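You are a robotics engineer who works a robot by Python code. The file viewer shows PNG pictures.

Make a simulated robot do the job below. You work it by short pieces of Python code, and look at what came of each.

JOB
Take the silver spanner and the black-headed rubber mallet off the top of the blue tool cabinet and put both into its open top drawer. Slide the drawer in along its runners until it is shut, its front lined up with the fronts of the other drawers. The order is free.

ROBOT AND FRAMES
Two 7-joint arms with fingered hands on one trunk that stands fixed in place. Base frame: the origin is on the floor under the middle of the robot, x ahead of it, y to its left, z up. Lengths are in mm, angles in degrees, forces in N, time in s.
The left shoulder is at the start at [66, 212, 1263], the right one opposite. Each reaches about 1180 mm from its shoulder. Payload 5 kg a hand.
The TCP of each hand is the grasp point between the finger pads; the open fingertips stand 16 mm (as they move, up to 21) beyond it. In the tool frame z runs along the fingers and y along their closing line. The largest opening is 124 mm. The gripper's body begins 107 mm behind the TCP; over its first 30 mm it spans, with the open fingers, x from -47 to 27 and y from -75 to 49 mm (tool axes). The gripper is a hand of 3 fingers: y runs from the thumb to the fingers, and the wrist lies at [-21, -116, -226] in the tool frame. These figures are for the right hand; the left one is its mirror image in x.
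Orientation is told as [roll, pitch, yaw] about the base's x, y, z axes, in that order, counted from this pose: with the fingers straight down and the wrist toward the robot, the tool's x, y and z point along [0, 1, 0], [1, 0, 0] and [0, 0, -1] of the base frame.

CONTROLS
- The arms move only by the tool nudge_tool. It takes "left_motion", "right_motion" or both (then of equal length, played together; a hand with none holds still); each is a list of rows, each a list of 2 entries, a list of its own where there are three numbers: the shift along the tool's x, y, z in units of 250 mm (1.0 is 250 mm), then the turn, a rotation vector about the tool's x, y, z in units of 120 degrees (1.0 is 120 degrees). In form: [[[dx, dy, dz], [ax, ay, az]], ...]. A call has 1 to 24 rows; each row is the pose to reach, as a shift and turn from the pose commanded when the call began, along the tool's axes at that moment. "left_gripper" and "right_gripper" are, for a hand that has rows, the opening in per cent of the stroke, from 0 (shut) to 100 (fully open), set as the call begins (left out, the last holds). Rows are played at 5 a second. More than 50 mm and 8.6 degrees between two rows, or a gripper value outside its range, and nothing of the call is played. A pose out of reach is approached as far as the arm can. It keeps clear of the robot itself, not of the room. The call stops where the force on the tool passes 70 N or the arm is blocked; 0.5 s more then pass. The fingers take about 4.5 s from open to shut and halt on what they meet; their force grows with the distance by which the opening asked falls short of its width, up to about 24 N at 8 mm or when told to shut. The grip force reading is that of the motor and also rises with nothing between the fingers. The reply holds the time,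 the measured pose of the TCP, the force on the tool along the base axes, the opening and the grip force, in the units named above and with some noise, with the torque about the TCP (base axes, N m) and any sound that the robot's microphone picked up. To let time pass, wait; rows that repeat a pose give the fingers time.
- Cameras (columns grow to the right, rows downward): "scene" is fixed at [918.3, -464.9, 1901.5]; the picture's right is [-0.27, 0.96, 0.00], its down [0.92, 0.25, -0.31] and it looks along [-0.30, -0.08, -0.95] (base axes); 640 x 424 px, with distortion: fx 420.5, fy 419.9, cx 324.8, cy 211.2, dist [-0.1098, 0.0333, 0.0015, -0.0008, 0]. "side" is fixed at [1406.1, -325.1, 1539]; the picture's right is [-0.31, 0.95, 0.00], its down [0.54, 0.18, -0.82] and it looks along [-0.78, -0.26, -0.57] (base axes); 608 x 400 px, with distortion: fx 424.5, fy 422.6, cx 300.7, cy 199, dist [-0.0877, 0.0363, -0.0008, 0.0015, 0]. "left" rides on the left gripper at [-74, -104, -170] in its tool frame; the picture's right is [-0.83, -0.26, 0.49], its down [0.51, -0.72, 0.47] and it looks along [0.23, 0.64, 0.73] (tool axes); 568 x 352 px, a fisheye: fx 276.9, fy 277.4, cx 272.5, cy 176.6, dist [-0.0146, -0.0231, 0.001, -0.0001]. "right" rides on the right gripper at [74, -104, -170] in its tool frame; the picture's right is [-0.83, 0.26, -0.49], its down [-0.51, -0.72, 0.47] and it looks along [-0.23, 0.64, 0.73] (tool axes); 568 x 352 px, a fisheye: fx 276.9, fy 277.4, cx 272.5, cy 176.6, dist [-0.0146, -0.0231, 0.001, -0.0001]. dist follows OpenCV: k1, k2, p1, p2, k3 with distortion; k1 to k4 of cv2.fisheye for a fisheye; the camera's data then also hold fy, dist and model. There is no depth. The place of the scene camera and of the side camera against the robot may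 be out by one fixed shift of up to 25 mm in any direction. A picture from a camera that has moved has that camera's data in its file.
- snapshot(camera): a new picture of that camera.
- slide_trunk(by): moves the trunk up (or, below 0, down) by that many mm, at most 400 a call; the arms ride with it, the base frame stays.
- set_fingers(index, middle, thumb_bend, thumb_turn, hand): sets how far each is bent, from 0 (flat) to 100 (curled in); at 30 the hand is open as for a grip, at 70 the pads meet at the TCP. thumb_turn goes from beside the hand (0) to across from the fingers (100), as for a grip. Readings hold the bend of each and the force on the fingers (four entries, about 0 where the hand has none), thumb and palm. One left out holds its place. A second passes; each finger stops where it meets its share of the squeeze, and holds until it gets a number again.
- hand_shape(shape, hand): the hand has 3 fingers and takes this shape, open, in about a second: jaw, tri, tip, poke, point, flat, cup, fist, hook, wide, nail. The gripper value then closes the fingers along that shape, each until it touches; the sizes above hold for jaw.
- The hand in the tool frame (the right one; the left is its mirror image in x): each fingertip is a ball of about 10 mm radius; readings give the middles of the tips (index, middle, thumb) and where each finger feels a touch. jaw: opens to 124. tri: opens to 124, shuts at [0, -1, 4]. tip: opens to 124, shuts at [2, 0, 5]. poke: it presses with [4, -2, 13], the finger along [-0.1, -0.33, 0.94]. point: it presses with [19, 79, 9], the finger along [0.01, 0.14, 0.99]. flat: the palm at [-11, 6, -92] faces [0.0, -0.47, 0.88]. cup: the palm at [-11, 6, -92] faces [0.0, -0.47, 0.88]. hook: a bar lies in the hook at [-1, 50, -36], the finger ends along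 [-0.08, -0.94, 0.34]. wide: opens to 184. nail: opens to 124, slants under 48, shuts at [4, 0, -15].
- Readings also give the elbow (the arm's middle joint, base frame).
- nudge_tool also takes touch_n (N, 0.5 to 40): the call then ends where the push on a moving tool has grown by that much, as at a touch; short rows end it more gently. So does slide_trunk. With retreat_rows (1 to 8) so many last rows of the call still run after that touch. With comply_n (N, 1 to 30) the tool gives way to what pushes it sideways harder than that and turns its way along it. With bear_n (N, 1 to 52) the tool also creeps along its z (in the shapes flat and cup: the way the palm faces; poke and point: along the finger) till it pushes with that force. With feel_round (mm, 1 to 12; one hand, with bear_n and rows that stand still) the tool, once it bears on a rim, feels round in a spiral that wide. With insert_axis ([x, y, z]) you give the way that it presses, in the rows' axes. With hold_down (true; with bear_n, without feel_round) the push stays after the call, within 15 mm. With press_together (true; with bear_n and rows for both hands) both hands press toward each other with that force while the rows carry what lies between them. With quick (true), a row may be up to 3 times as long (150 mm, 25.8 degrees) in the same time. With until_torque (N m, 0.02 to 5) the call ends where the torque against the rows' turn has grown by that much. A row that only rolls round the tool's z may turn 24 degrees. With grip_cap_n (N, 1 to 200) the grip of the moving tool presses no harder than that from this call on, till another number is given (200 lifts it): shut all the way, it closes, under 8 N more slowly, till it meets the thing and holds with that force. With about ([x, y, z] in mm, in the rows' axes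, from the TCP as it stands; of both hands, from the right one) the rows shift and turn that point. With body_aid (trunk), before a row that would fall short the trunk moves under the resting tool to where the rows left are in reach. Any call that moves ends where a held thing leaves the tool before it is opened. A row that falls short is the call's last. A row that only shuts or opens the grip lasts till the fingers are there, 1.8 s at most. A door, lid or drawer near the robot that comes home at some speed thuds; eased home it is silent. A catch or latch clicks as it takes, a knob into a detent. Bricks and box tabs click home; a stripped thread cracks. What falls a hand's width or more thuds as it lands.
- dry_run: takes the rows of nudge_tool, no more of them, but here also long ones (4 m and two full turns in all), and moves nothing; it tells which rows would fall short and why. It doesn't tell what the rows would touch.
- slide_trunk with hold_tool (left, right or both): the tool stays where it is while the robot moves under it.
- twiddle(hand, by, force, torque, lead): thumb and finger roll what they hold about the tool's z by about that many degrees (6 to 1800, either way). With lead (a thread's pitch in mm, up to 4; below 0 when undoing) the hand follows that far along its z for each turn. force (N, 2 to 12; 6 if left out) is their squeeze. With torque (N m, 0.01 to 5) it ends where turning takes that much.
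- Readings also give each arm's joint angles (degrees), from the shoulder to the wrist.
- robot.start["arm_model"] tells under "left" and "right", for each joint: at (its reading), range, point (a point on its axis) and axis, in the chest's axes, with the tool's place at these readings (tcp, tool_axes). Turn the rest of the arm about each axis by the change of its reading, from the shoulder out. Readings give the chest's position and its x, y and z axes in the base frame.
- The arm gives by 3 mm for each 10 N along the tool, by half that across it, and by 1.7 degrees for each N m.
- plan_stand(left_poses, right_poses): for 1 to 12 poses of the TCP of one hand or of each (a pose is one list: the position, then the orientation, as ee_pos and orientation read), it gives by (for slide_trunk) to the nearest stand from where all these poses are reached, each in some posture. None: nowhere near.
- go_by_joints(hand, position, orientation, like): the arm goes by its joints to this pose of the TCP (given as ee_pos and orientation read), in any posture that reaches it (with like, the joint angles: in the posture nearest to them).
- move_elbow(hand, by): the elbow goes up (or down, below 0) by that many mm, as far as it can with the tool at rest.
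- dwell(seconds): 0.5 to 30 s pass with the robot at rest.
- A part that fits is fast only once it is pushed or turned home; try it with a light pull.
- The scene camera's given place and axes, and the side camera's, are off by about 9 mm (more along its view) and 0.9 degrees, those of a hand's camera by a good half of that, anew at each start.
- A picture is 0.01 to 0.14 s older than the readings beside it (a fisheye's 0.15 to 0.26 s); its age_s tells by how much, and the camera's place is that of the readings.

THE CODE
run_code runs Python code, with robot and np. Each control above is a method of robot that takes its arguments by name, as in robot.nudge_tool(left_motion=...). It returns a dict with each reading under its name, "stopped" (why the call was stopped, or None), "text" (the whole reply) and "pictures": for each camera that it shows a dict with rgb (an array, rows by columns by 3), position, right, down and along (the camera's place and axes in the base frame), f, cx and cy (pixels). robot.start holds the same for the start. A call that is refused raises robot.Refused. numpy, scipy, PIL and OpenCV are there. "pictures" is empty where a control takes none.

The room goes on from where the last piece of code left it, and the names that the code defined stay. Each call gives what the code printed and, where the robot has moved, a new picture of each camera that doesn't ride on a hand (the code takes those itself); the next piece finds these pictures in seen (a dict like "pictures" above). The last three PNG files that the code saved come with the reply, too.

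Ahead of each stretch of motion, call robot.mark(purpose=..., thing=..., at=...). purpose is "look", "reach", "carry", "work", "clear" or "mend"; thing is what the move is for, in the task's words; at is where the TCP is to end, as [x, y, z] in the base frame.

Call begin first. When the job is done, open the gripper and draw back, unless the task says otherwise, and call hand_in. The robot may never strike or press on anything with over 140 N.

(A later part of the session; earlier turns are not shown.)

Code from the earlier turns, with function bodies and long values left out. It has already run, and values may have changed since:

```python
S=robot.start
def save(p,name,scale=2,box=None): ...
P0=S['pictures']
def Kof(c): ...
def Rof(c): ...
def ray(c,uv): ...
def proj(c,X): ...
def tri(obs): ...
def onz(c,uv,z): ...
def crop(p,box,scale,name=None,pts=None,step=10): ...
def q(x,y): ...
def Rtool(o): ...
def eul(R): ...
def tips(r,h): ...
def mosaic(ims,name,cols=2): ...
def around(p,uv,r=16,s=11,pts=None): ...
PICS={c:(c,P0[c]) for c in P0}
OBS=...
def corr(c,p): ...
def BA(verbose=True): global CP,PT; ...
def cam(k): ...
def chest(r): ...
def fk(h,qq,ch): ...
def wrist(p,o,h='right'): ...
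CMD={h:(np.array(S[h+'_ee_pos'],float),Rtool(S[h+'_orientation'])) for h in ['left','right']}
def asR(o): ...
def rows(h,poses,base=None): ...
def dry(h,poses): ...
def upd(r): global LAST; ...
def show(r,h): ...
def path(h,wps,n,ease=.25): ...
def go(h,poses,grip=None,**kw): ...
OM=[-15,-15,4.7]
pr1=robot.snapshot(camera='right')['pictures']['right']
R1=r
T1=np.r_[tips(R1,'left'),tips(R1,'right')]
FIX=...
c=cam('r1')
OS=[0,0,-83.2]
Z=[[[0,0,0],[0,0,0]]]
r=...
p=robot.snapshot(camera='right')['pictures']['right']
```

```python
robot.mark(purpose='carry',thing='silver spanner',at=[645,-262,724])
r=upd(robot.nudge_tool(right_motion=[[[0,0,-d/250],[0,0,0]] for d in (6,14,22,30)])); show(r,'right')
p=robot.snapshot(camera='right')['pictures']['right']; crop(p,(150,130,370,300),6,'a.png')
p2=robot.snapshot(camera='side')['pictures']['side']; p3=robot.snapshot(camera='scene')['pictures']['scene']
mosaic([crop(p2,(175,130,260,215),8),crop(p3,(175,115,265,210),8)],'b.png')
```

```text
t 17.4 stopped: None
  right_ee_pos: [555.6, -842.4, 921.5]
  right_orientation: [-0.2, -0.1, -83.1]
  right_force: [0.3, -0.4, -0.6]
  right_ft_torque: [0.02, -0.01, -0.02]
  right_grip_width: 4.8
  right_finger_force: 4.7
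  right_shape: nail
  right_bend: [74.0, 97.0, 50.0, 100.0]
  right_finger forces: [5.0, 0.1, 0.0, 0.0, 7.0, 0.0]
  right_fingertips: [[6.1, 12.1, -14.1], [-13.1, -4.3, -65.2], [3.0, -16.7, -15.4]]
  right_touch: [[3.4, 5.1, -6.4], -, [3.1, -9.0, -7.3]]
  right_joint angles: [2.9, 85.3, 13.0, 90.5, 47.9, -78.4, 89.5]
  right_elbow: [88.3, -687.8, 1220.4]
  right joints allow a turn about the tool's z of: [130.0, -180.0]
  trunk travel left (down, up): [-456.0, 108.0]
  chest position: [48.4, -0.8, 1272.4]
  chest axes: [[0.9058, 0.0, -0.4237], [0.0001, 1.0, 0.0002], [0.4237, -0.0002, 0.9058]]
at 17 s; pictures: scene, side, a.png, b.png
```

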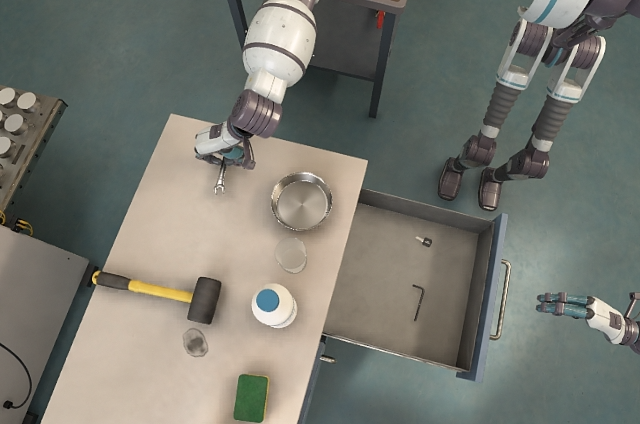

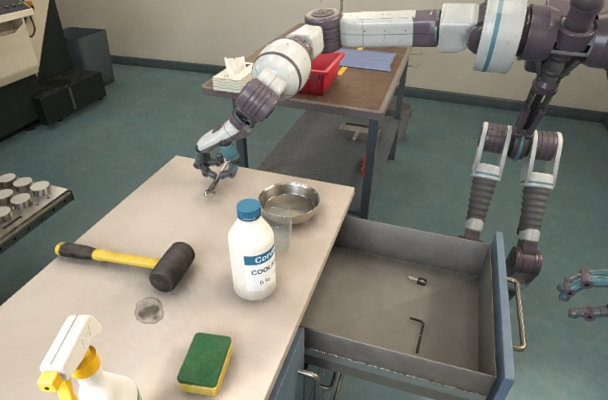

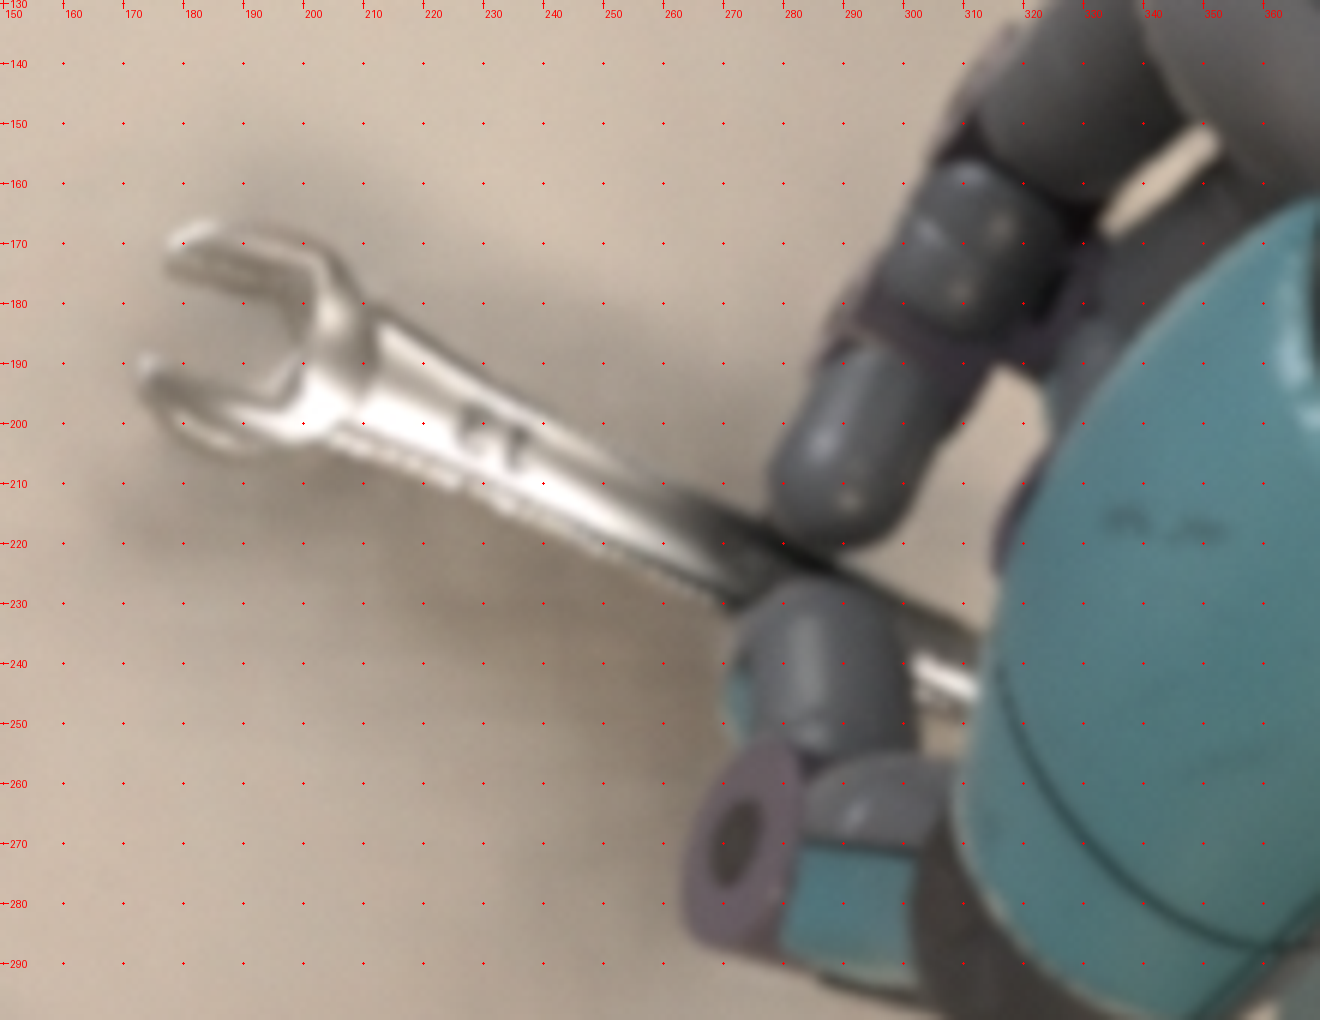

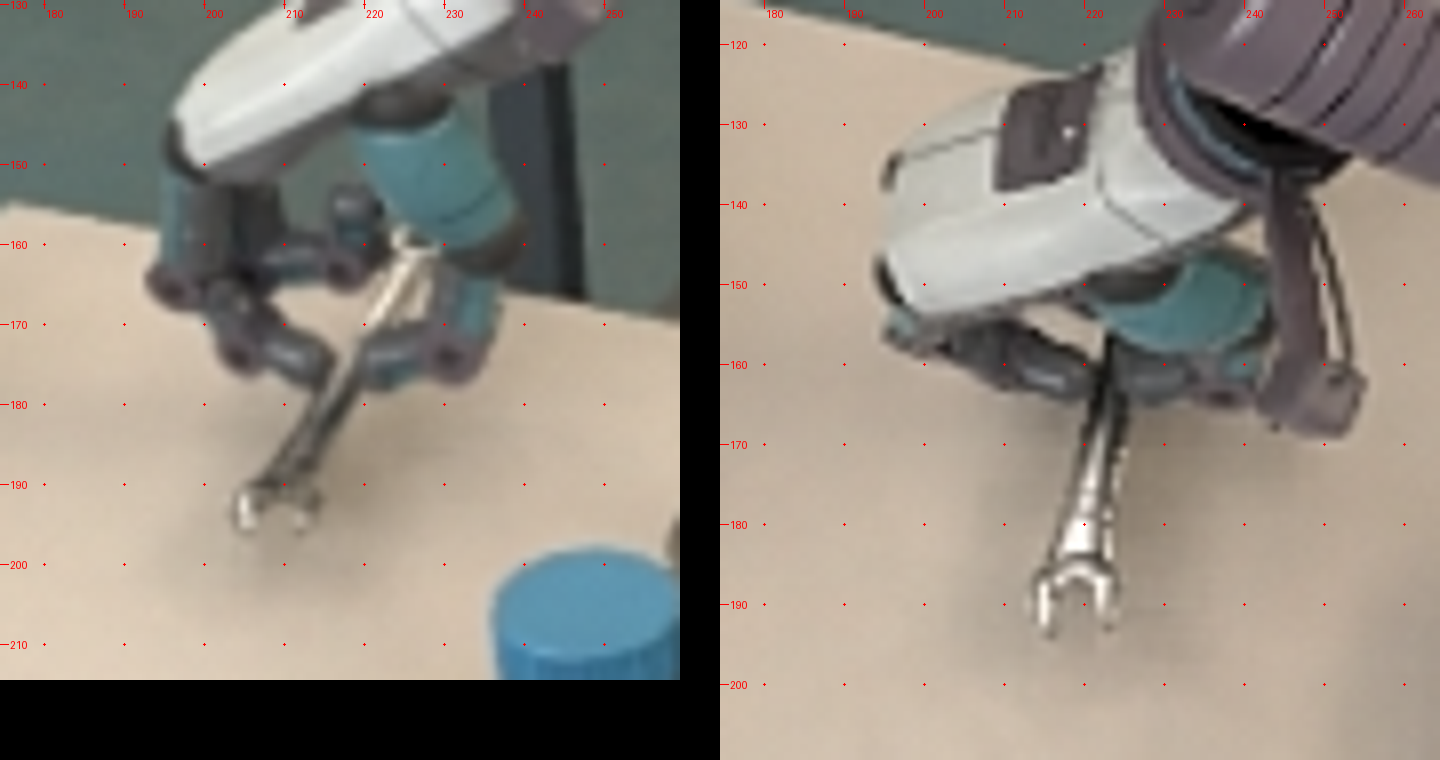

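```python
ps=path('right',[([548,-815,995],[0,0,-80]),([545,-600,1015],[0,0,-50]),([630,-310,950],[0,0,-10]),([645,-265,810],[0,0,-5])],24,ease=.2)
print(dry('right',ps))
r=go('right',ps)
p=robot.snapshot(camera='right')['pictures']['right']; save(p,'a.png',2.5); pr2=p; R2=r
print(fk('right',r['right_joint angles'],chest(r))[2].round())
```

```text
max step 45.3 mm 5.4 deg
every row is in reach
right fingertips at the last pose, as now bent (base frame): [[658.0, -259.0, 827.0], [640.0, -276.0, 878.0], [630.0, -259.0, 829.0]]
t 22.6 stopped: None
  right_ee_pos: [644.9, -264.3, 812.1]
  right_orientation: [-0.1, 0.1, -4.9]
  right_force: [0.2, 0.5, -1.4]
  right_ft_torque: [-0.01, 0.01, 0.03]
  right_grip_width: 4.0
  right_finger_force: 5.0
  right_shape: nail
  right_bend: [74.0, 98.0, 50.0, 100.0]
  right_finger forces: [5.5, 0.1, 0.0, 0.0, 9.0, 0.1]
  right_fingertips: [[6.1, 11.7, -14.4], [-12.7, -3.7, -66.5], [4.0, -15.7, -15.9]]
  right_touch: [[3.6, 4.5, -7.2], -, [2.9, -8.7, -7.3]]
  right_joint angles: [-46.7, 129.5, 34.3, 120.8, 28.3, -49.5, 107.5]
  right_elbow: [380.7, -566.6, 1334.4]
  right joints allow a turn about the tool's z of: [100.0, -360.0]
  trunk travel left (down, up): [-456.0, 108.0]
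  chest position: [48.7, -0.7, 1272.4]
  chest axes: [[0.9058, 0.0, -0.4238], [0.0, 1.0, 0.0001], [0.4238, -0.0001, 0.9058]]
[[  67. -129. 1264.]
 [  67. -212. 1264.]
 [ 154. -323. 1292.]
 [ 380. -569. 1336.]
 [ 449. -487. 1237.]
 [ 529. -276. 1039.]
 [ 562. -279.  995.]]
at 23 s; pictures: scene, side, a.png
```

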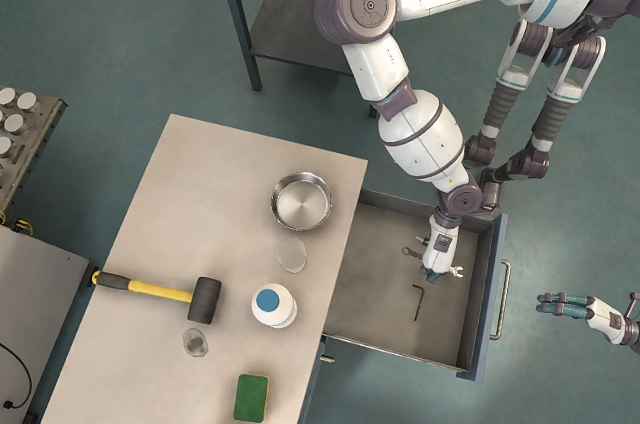

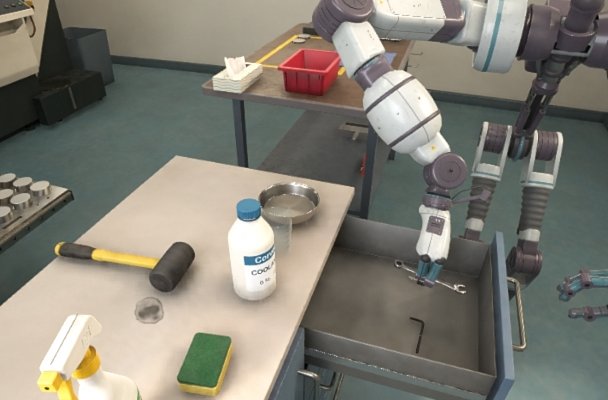

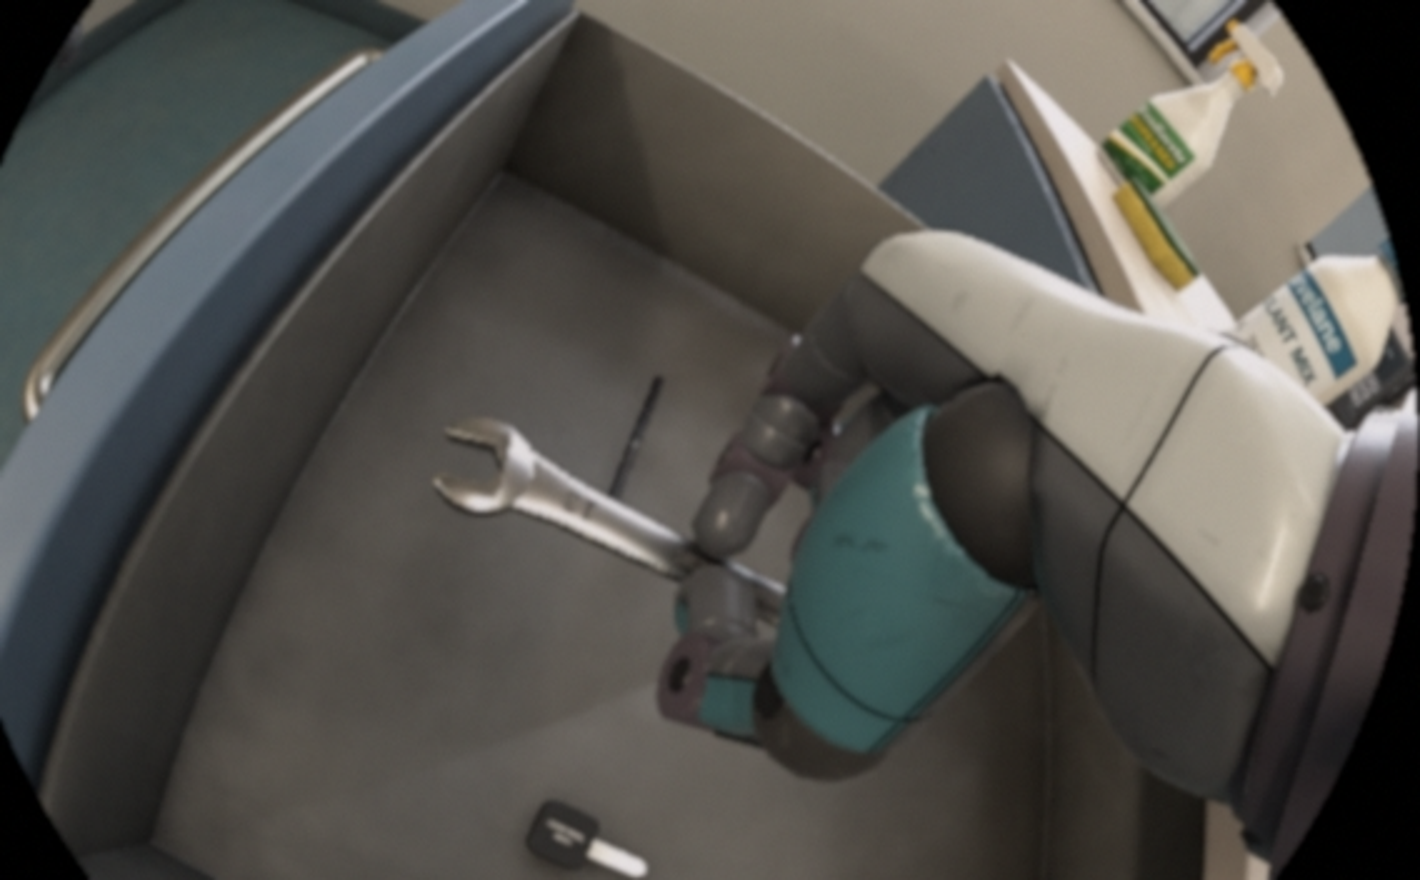

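```python
O=[0,0,-5]
r=go('right',path('right',[([645,-264,733],O)],6))
r=go('right',path('right',[([645,-264,718],O)],5,ease=0),touch_n=2.5)
p=robot.snapshot(camera='right')['pictures']['right']; save(p,'a.png',2.5)
```

```text
max step 17.0 mm 0.0 deg
t 24.2 stopped: None
  right_ee_pos: [646.0, -261.9, 733.9]
  right_orientation: [0.1, -0.1, -4.9]
  right_force: [-0.3, -0.4, -1.0]
  right_ft_torque: [0.01, 0.0, 0.02]
  right_grip_width: 4.0
  right_finger_force: 4.6
  right_shape: nail
  right_bend: [74.0, 98.0, 50.0, 100.0]
  right_finger forces: [5.5, 0.1, 0.0, 0.1, 9.2, 0.0]
  right_fingertips: [[6.1, 11.7, -14.4], [-12.7, -3.7, -66.5], [4.0, -15.7, -15.9]]
  right_touch: [[3.4, 5.1, -6.1], -, [3.1, -8.7, -6.7]]
  right_joint angles: [-57.7, 131.7, 36.9, 114.9, 19.5, -49.0, 113.3]
  right_elbow: [402.6, -554.4, 1279.1]
  right joints allow a turn about the tool's z of: [100.0, -180.0]
  trunk travel left (down, up): [-456.0, 108.0]
  chest position: [48.5, -0.6, 1272.5]
  chest axes: [[0.9058, 0.0, -0.4237], [0.0, 1.0, 0.0], [0.4237, 0.0, 0.9058]]
max step 3.2 mm 0.0 deg
t 25.9 stopped: stopped in row 5 (right hand): the force on the tool changed by as much as was asked; the commanded pose now lies on the row's line, as far along as the tool got
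  right_ee_pos: [643.9, -264.1, 720.3]
  right_orientation: [0.2, -0.1, -4.9]
  right_force: [0.1, 0.8, -0.3]
  right_ft_torque: [0.03, -0.01, -0.04]
  right_grip_width: 4.6
  right_finger_force: 4.9
  right_shape: nail
  right_bend: [74.0, 98.0, 50.0, 100.0]
  right_finger forces: [11.1, 0.0, 0.1, 0.0, 9.5, 0.0]
  right_fingertips: [[6.1, 11.7, -14.4], [-12.7, -3.7, -66.5], [4.0, -15.7, -15.9]]
  right_touch: [[2.4, 5.0, -6.7], -, [2.5, -8.5, -6.7]]
  right_joint angles: [-59.3, 131.8, 37.3, 113.8, 18.1, -48.6, 114.1]
  right_elbow: [402.3, -554.7, 1268.0]
  right joints allow a turn about the tool's z of: [90.0, -170.0]
  trunk travel left (down, up): [-456.0, 107.0]
  chest position: [48.5, -0.6, 1272.4]
  chest axes: [[0.9058, 0.0, -0.4237], [0.0, 1.0, 0.0], [0.4237, 0.0, 0.9058]]
  stopped in row 5 (right hand): the force on the tool changed by as much as was asked; the commanded pose now lies on the row's line, as far along as the tool got
at 26 s; pictures: scene, side, a.png
```

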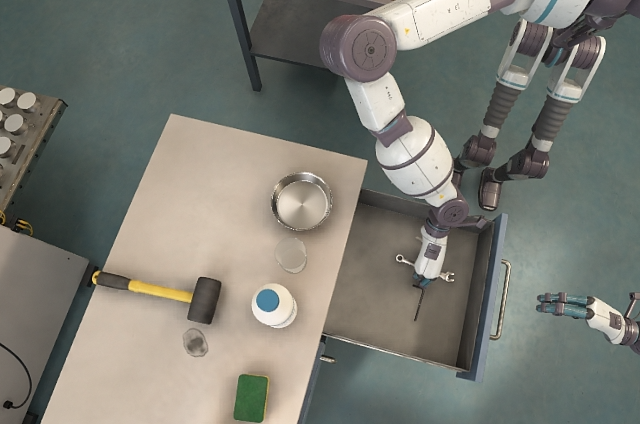

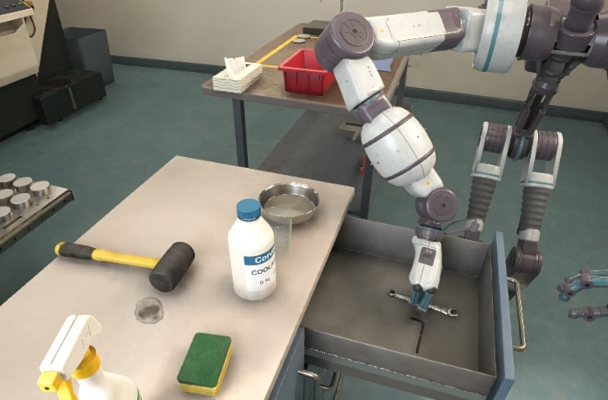

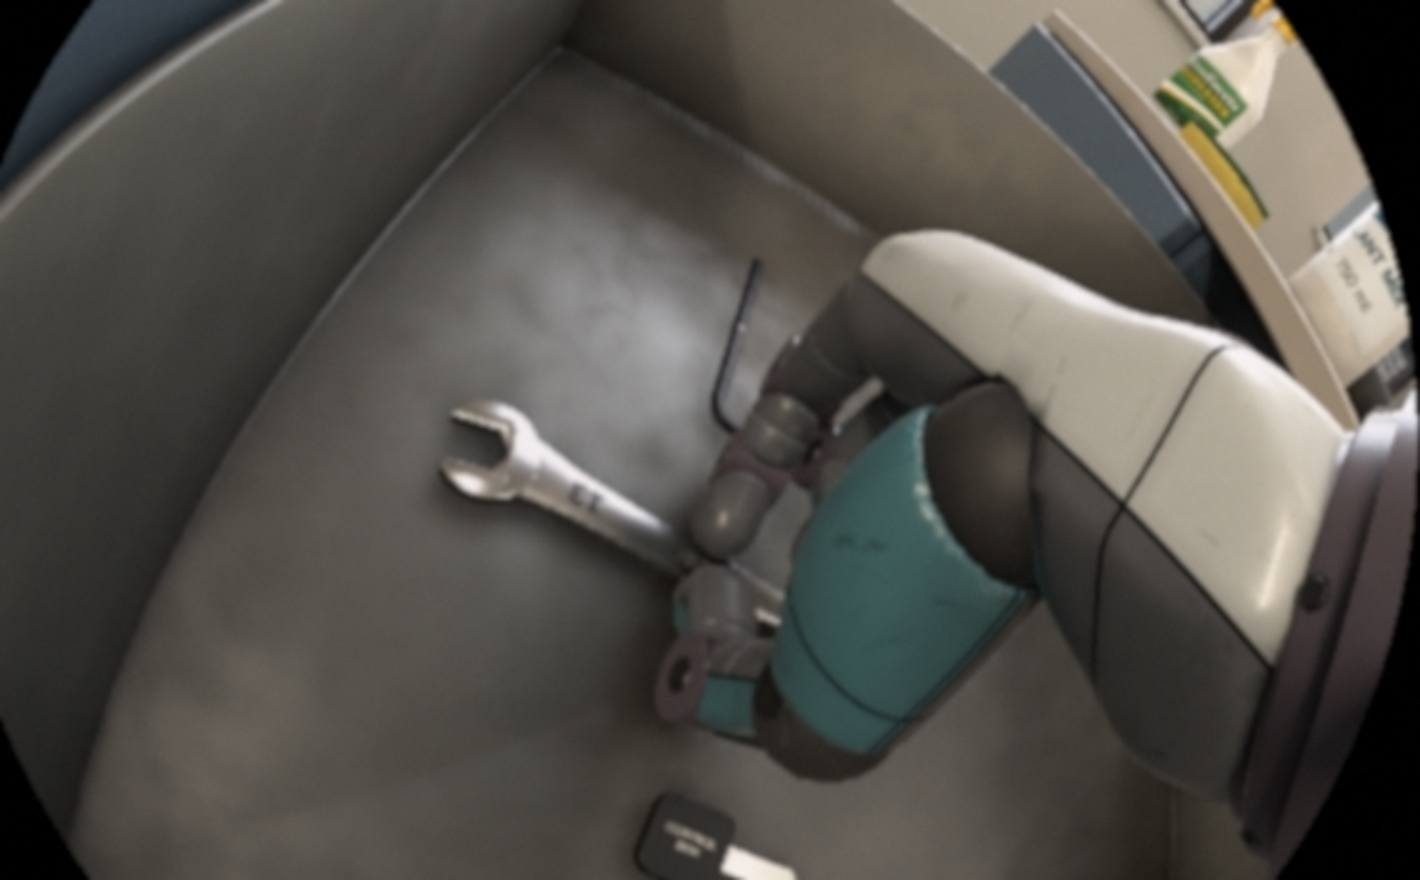

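```python
robot.mark(purpose='clear',thing='silver spanner',at=[640,-320,950])
r=upd(robot.nudge_tool(right_motion=[[[0,0,-1.5/250],[0,0,0]]]*3,right_gripper=20,grip_cap_n=200)); show(r,'right')
if r['right_grip_width']>18:
    r=go('right',path('right',[([644,-266,810],O),([640,-320,950],[-4,-4,-3])],8))
    robot.mark(purpose='reach',thing='black-headed rubber mallet',at=[902,-827,924])
    r=upd(robot.hand_shape(shape='jaw',hand='right'))
    ps=path('right',[([640,-440,1045],[-8,-8,0]),([660,-640,1075],[-12,-12,3]),([790,-800,1045],OM),([897,-825,968],OM)],21,ease=.2)
    d=dry('right',ps); print(d)
    if d.startswith('every'):
        r=go('right',ps,grip=42)
        pr3=robot.snapshot(camera='right')['pictures']['right']; save(pr3,'a.png',2.5); R3=r
        print(fk('right',r['right_joint angles'],chest(r))[2].round())
```

```text
t 26.9 stopped: None
  right_ee_pos: [646.1, -265.1, 721.5]
  right_orientation: [0.2, -0.1, -5.0]
  right_force: [0.5, 0.0, -0.3]
  right_mean force: [-0.11, 0.01, -0.16]
  right_ft_torque: [-0.02, -0.01, 0.0]
  right_grip_width: 14.7
  right_finger_force: 0.0
  right_shape: nail
  right_bend: [73.0, 97.0, 50.0, 100.0]
  right_finger forces: [0.1, 0.1, 0.0, 0.1, 0.0, 0.0]
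  right_fingertips: [[5.5, 17.8, -14.3], [-13.2, -4.8, -65.3], [3.7, -21.3, -16.1]]
  right_joint angles: [-59.2, 131.8, 37.3, 113.9, 18.3, -48.7, 114.0]
  right_elbow: [401.5, -551.3, 1270.3]
  right joints allow a turn about the tool's z of: [90.0, -180.0]
  trunk travel left (down, up): [-456.0, 107.0]
  chest position: [48.5, -0.6, 1272.4]
  chest axes: [[0.9058, 0.0, -0.4237], [0.0, 1.0, 0.0], [0.4237, 0.0, 0.9058]]
at 27 s; pictures: scene, side
```

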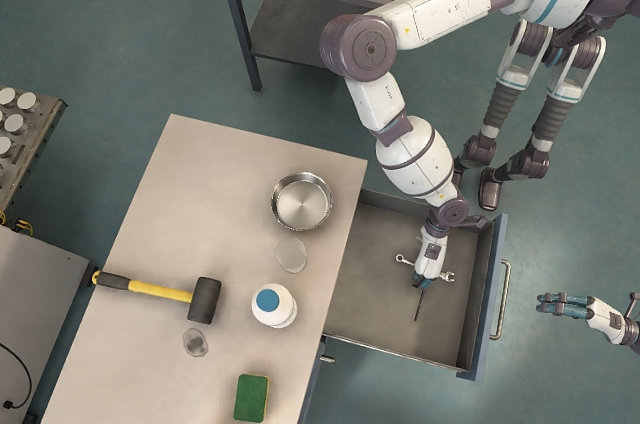

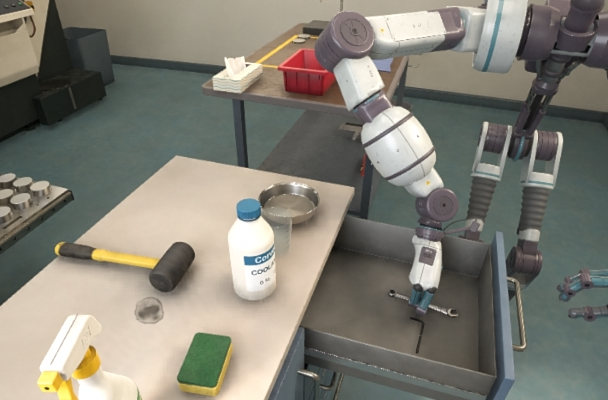

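```python
r=go('right',path('right',[([645,-266,810],O),([640,-320,950],[-4,-4,-3])],8),grip=50)
robot.mark(purpose='reach',thing='black-headed rubber mallet',at=[902,-827,924])
r=upd(robot.hand_shape(shape='jaw',hand='right'))
ps=path('right',[([640,-440,1045],[-8,-8,0]),([660,-640,1075],[-12,-12,3]),([790,-800,1045],OM),([897,-825,968],OM)],21,ease=.2)
d=dry('right',ps); print(d)
if d.startswith('every'):
    r=go('right',ps,grip=42)
    pr3=robot.snapshot(camera='right')['pictures']['right']; save(pr3,'a.png',2.5); R3=r
    print(fk('right',r['right_joint angles'],chest(r))[2].round())
```

```text
max step 40.8 mm 1.6 deg
t 29.1 stopped: None
  right_ee_pos: [640.7, -319.8, 948.8]
  right_orientation: [-4.0, -3.9, -3.0]
  right_force: [-0.4, -1.0, -0.1]
  right_ft_torque: [-0.02, 0.02, -0.01]
  right_grip_width: 61.5
  right_finger_force: 0.0
  right_shape: nail
  right_bend: [53.0, 93.0, 45.0, 100.0]
  right_finger forces: [0.0, 0.1, 0.0, 0.1, 0.0, 0.0]
  right_fingertips: [[1.1, 41.3, -3.0], [-13.1, -5.1, -56.2], [1.7, -42.6, -5.0]]
  right_joint angles: [-25.0, 120.0, 27.6, 128.5, 38.8, -51.3, 90.5]
  right_elbow: [281.7, -619.4, 1399.2]
  right joints allow a turn about the tool's z of: [100.0, -50.0]
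  trunk travel left (down, up): [-456.0, 107.0]
  chest position: [48.6, -0.4, 1272.7]
  chest axes: [[0.9059, -0.0001, -0.4234], [0.0001, 1.0, -0.0001], [0.4234, 0.0001, 0.9059]]
max step 46.6 mm 1.7 deg
every row is in reach
right fingertips at the last pose, as now bent (base frame): [[963.0, -813.0, 983.0], [965.0, -836.0, 989.0], [825.0, -830.0, 950.0]]
t 36.0 stopped: None
  right_ee_pos: [892.5, -827.3, 970.8]
  right_orientation: [-15.1, -14.9, 4.5]
  right_force: [-0.1, 0.0, 1.2]
  right_ft_torque: [0.0, -0.01, -0.01]
  right_grip_width: 51.7
  right_finger_force: 0.1
  right_shape: jaw
  right_bend: [53.0, 53.0, 53.0, 100.0]
  right_finger forces: [0.1, 0.0, 0.0, 0.1, 0.0, 0.0]
  right_fingertips: [[8.6, 34.5, 4.5], [-16.2, 36.0, 5.6], [0.0, -37.5, 3.8]]
  right_joint angles: [-60.0, 121.1, 56.2, 40.7, 141.7, -22.4, -50.6]
  right_elbow: [338.3, -607.9, 1268.9]
  right joints allow a turn about the tool's z of: [10.0, -20.0]
  trunk travel left (down, up): [-456.0, 107.0]
  chest position: [47.3, -0.7, 1273.9]
  chest axes: [[0.9069, 0.0002, -0.4213], [-0.0002, 1.0, 0.0001], [0.4213, -0.0001, 0.9069]]
[[  65. -129. 1265.]
 [  65. -212. 1265.]
 [ 139. -335. 1272.]
 [ 339. -607. 1270.]
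 [ 455. -691. 1244.]
 [ 721. -801. 1158.]
 [ 765. -809. 1126.]]
at 36 s; pictures: scene, side, a.png
```

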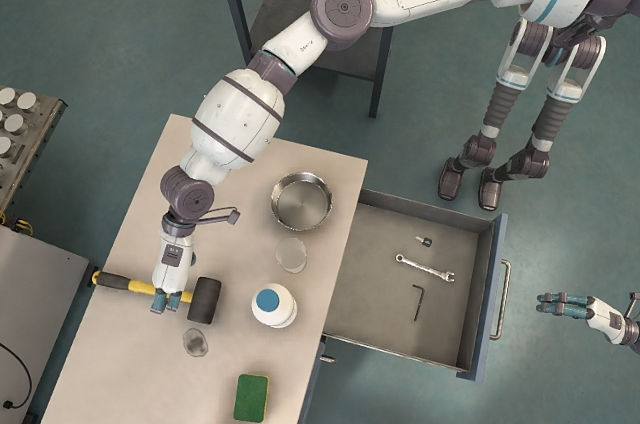

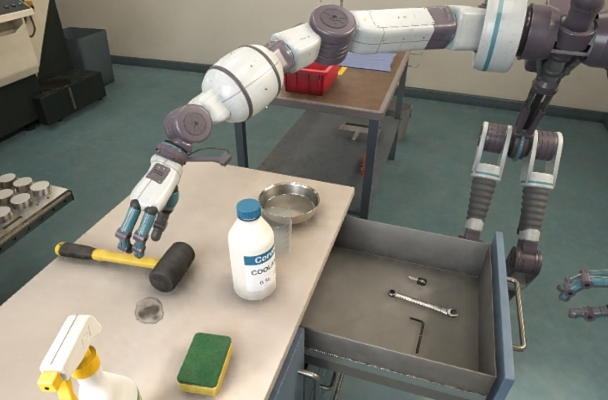

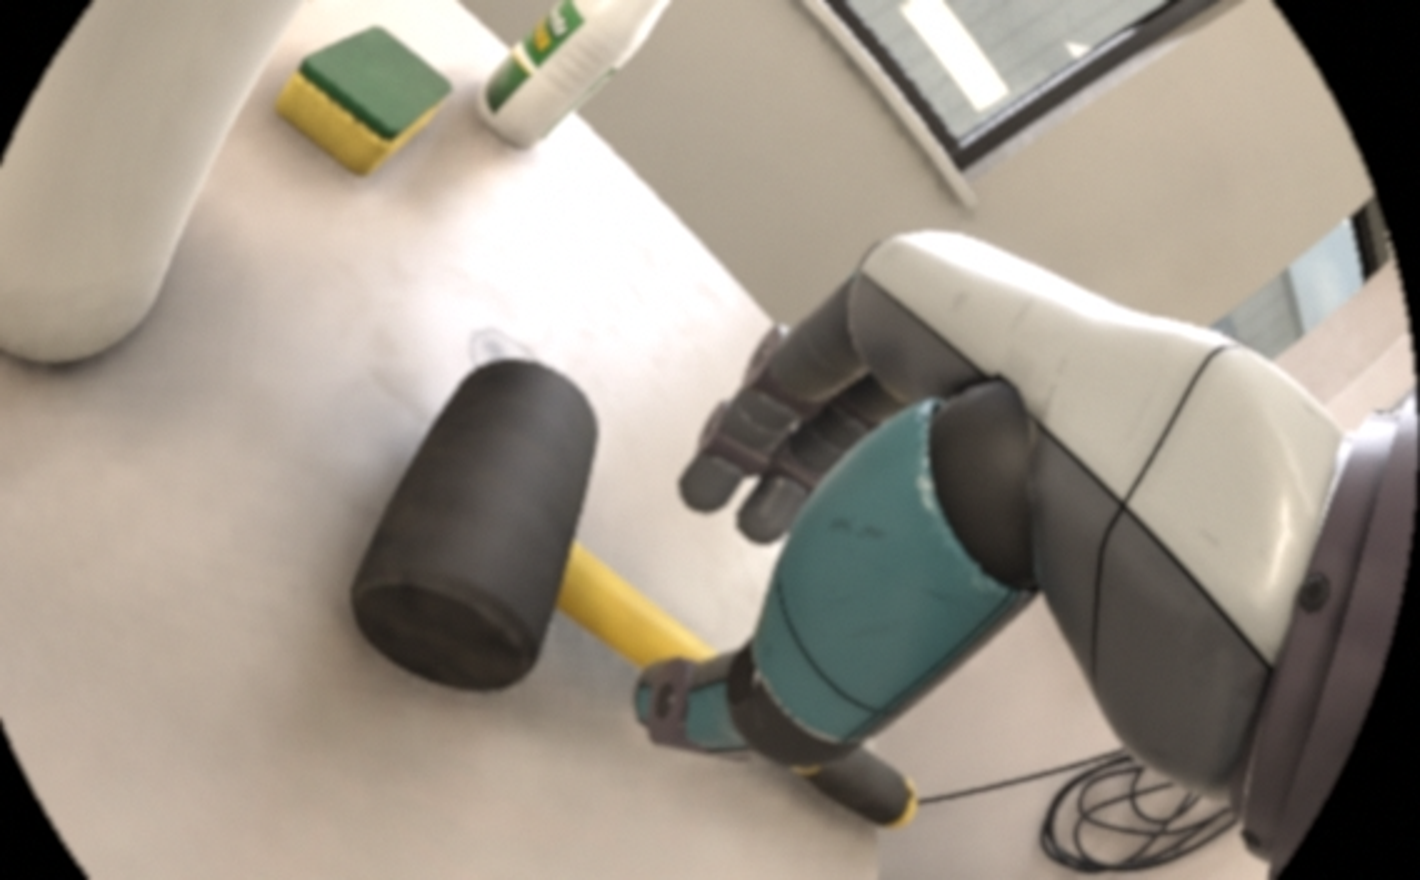

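```python
s=robot.snapshot(camera='right'); print(s['text']); pr3b=s['pictures']['right']; print(pr3['position'],pr3b['position'])
PICS['r3']=('right',pr3b)
KNOWN=[('topB',2,900.8,.7)]
BA(False)
# silhouette points of the head's sides and of the shaft
def linedist(c,uv,p,d):
    o,v=ray(c,uv); n=np.cross(v,d); return abs((p-o)@n)/np.linalg.norm(n)
def mask_edges(p,box,fn):
    a=np.asarray(p['rgb']).astype(float); m=np.zeros(a.shape[:2],np.uint8); 
    m[box[1]:box[3],box[0]:box[2]]=fn(a[box[1]:box[3],box[0]:box[2]])
    return m
def cyl(c0,yaw,R,L):
    a=np.array([np.cos(np.radians(yaw)),np.sin(np.radians(yaw)),0]); b=np.array([-a[1],a[0],0]); t=np.linspace(0,2*np.pi,24,endpoint=False)
    return np.array([c0+s*L/2*a+R*(np.cos(u)*b+np.sin(u)*np.array([0,0,1])) for s in(-1,1) for u in t])
c0=np.array([896.5,-769.5,930]); me=PT['mend']; ax=[c0+(me-c0)*t for t in np.linspace(.1,1,10)]
pts=np.r_[cyl(c0,4.9,29,98),ax]
crop(pr3b,(130,130,380,340),6,'a.png',pts=proj(cam('r3'),pts))
mosaic([crop(P0['scene'],(80,255,240,340),9,pts=proj(cam('scene'),pts)),crop(P0['side'],(45,225,205,305),9,pts=proj(cam('side'),pts))],'c.png',1)
print(me)
```

```text
taken
[ 745.4 -720.8 1085.1] [ 745.4 -720.8 1085.1]
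[  922.48594486 -1061.52997285   917.04938249]
at 36 s; pictures: a.png, c.png
```

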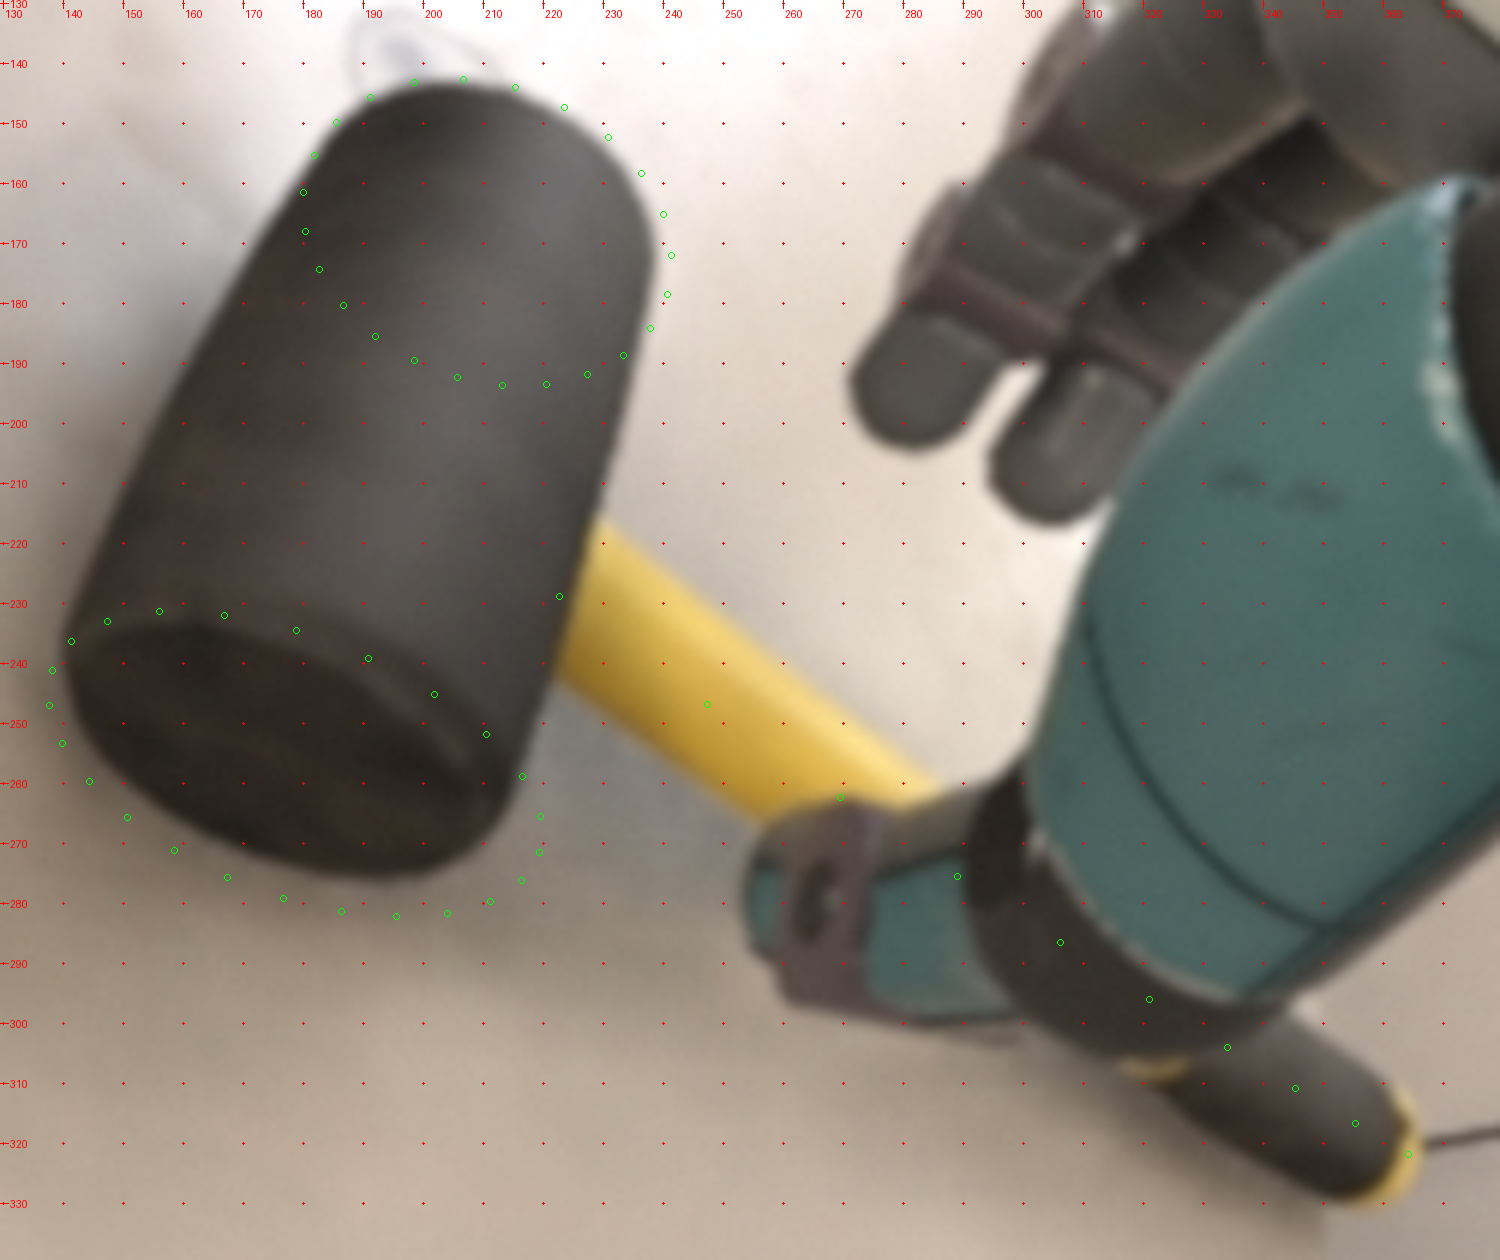

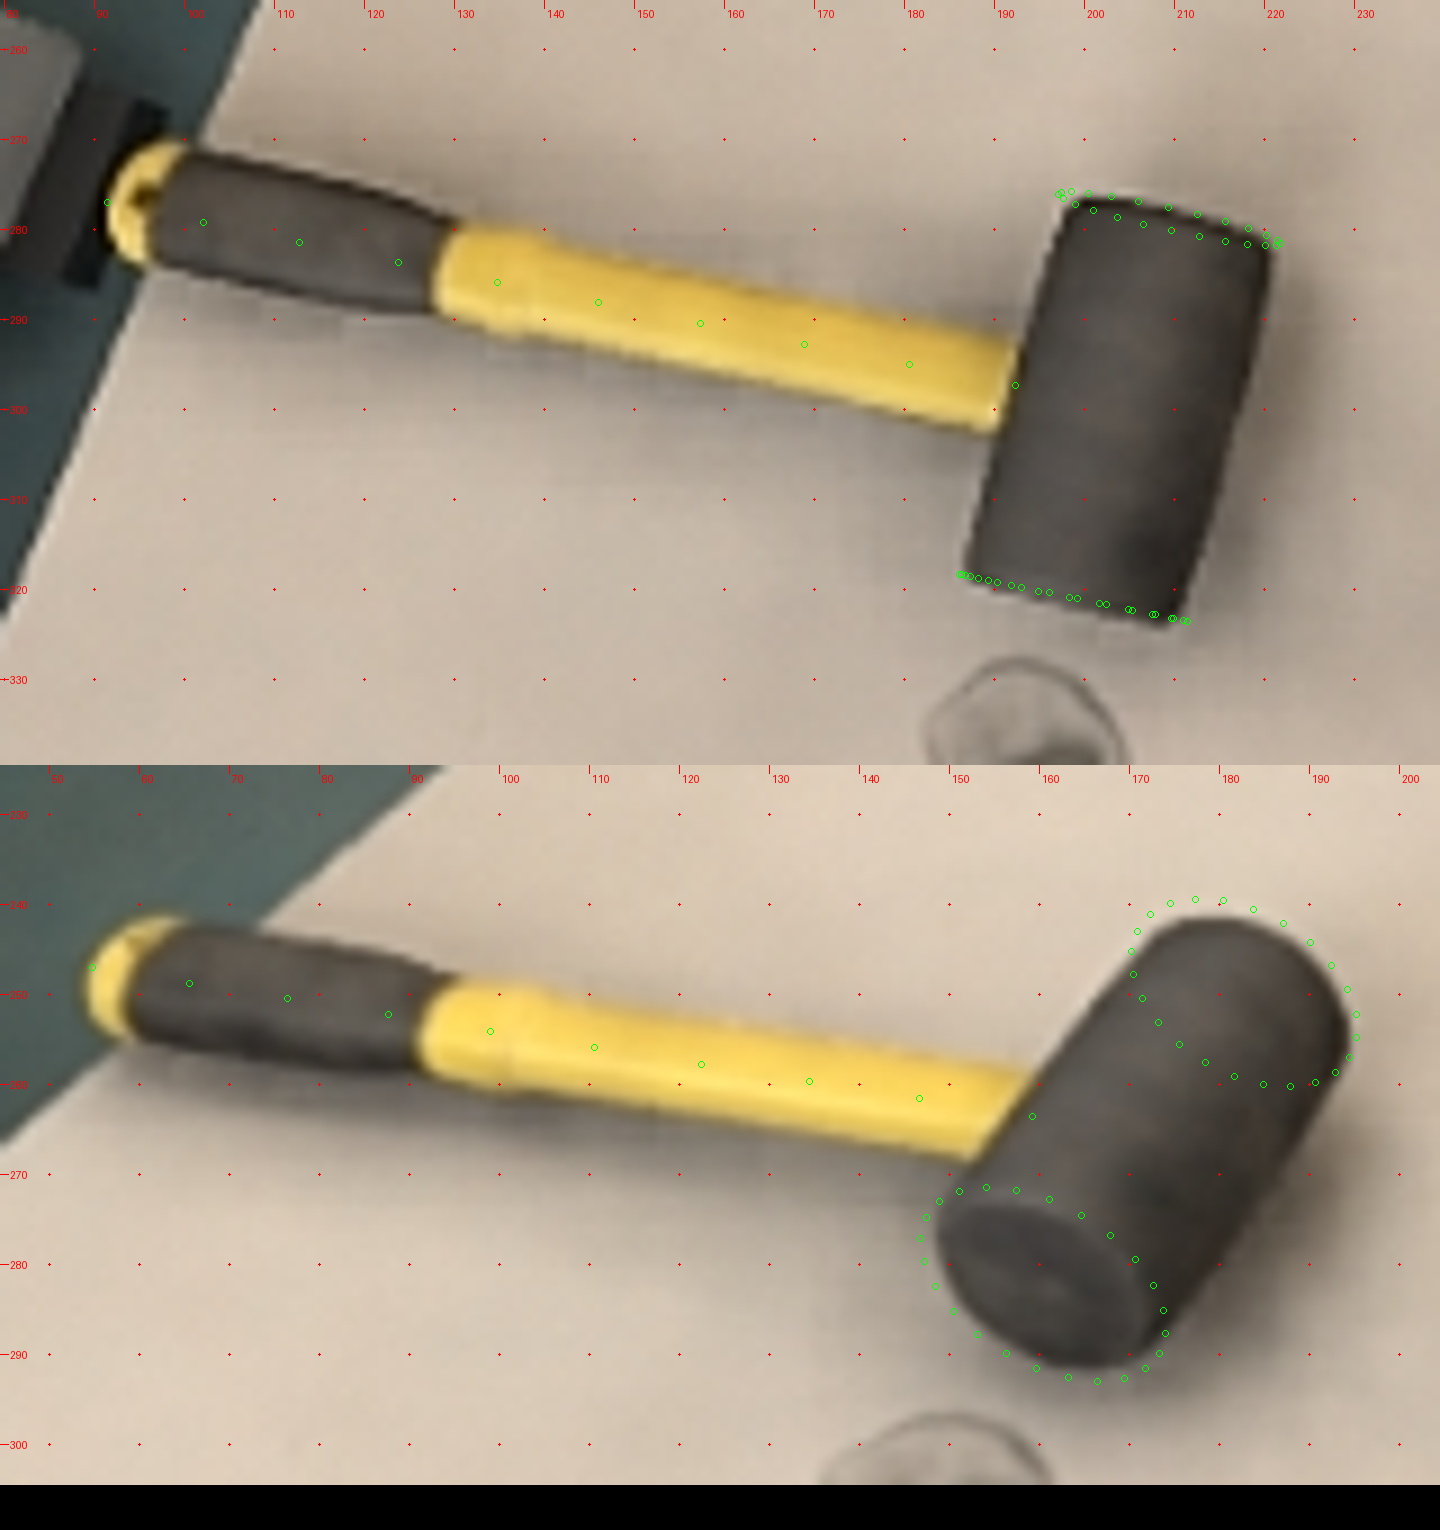

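```python
def best(h,r):
    p,R,_=fk(h,r[h+'_joint angles'],chest(r)); U,_,V=np.linalg.svd(R); return p,U@V
for rr,pp in [(S,P0['right']),(R1,pr1),(R2,pr2),(R3,pr3)]:
    p,R=best('right',rr); print(rr['right_ee_pos'],p.round(1),(pp['position']-R@np.array([74,-104,-170])).round(1),rr['right_orientation'],eul(R).round(2))
OM=[-14.5,-15,4.9]
ps=path('right',[([901.7,-824.5,924.5],OM)],6)
print(dry('right',ps))
```

```text
[425.4, -485.4, 1183.2] [ 425.8 -487.  1183.5] [ 424.8 -485.8 1183.3] [0.0, 0.1, 0.1] [-0.04  0.03 -0.01]
[557.7, -838.0, 934.8] [ 558.3 -839.5  936.4] [ 557.4 -839.2  935.3] [0.3, 0.1, -83.2] [ 3.800e-01 -3.000e-02 -8.314e+01]
[644.9, -264.3, 812.1] [ 645.4 -264.8  813. ] [ 646.4 -263.7  812.4] [-0.1, 0.1, -4.9] [-0.15  0.21 -4.95]
[892.5, -827.3, 970.8] [ 892.8 -825.8  972.2] [ 892.1 -825.1  971.9] [-15.1, -14.9, 4.5] [-15.07 -14.95   4.58]
max step 10.1 mm 0.2 deg
every row is in reach
right fingertips at the last pose, as now bent (base frame): [[938.0, -812.0, 927.0], [939.0, -836.0, 933.0], [869.0, -826.0, 911.0]]
at 36 s; pictures: scene, side
```

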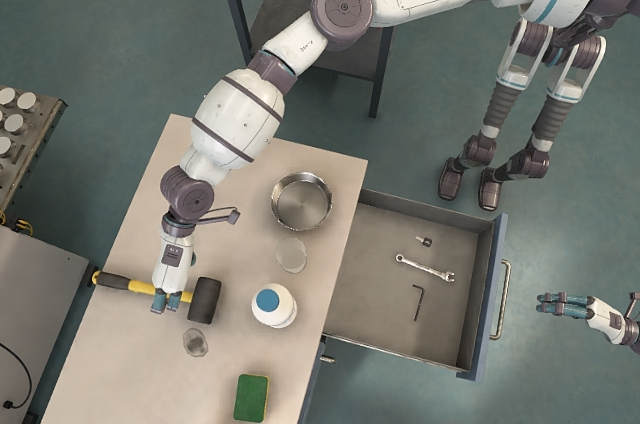

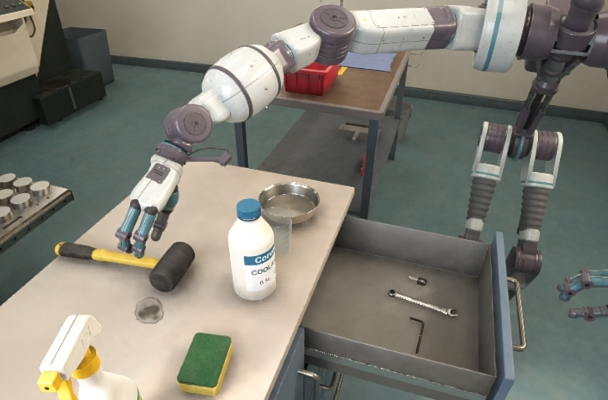

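```python
CMD['right']=(np.array([894.3,-826,968.8]),Rtool([-15.05,-14.95,4.6]))
robot.mark(purpose='reach',thing='black-headed rubber mallet',at=[902,-825,924])
r=go('right',path('right',[([901.7,-825,924.3],OM)],7),grip=32,touch_n=5)
pr4=robot.snapshot(camera='right')['pictures']['right']; crop(pr4,(130,90,380,320),5,'a.png'); R4=r
p2=robot.snapshot(camera='side')['pictures']['side']; p3=robot.snapshot(camera='scene')['pictures']['scene']
mosaic([crop(p2,(100,200,200,300),7),crop(p3,(135,240,235,340),7)],'b.png')
print(best('right',r)[0])
```

```text
max step 8.5 mm 0.1 deg
t 38.4 stopped: None
  right_ee_pos: [901.3, -823.1, 927.8]
  right_orientation: [-14.6, -14.9, 4.8]
  right_force: [1.3, -0.3, 0.2]
  right_ft_torque: [0.01, -0.01, -0.02]
  right_grip_width: 39.6
  right_finger_force: 0.1
  right_shape: jaw
  right_bend: [57.0, 57.0, 58.0, 100.0]
  right_finger forces: [0.0, 0.0, 0.0, 0.0, 0.1, 0.1]
  right_fingertips: [[9.0, 29.2, 5.4], [-16.1, 29.4, 4.9], [1.0, -31.2, 3.9]]
  right_joint angles: [-67.6, 124.1, 61.5, 34.2, 149.5, -23.1, -59.1]
  right_elbow: [359.4, -589.6, 1235.6]
  right joints allow a turn about the tool's z of: [30.0, 0.0]
  trunk travel left (down, up): [-456.0, 107.0]
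  chest position: [47.6, -0.4, 1273.9]
  chest axes: [[0.9068, 0.0, -0.4216], [0.0, 1.0, 0.0], [0.4216, 0.0001, 0.9068]]
[ 901.2674745  -823.55976162  928.54037888]
at 38 s; pictures: scene, side, a.png, b.png
```

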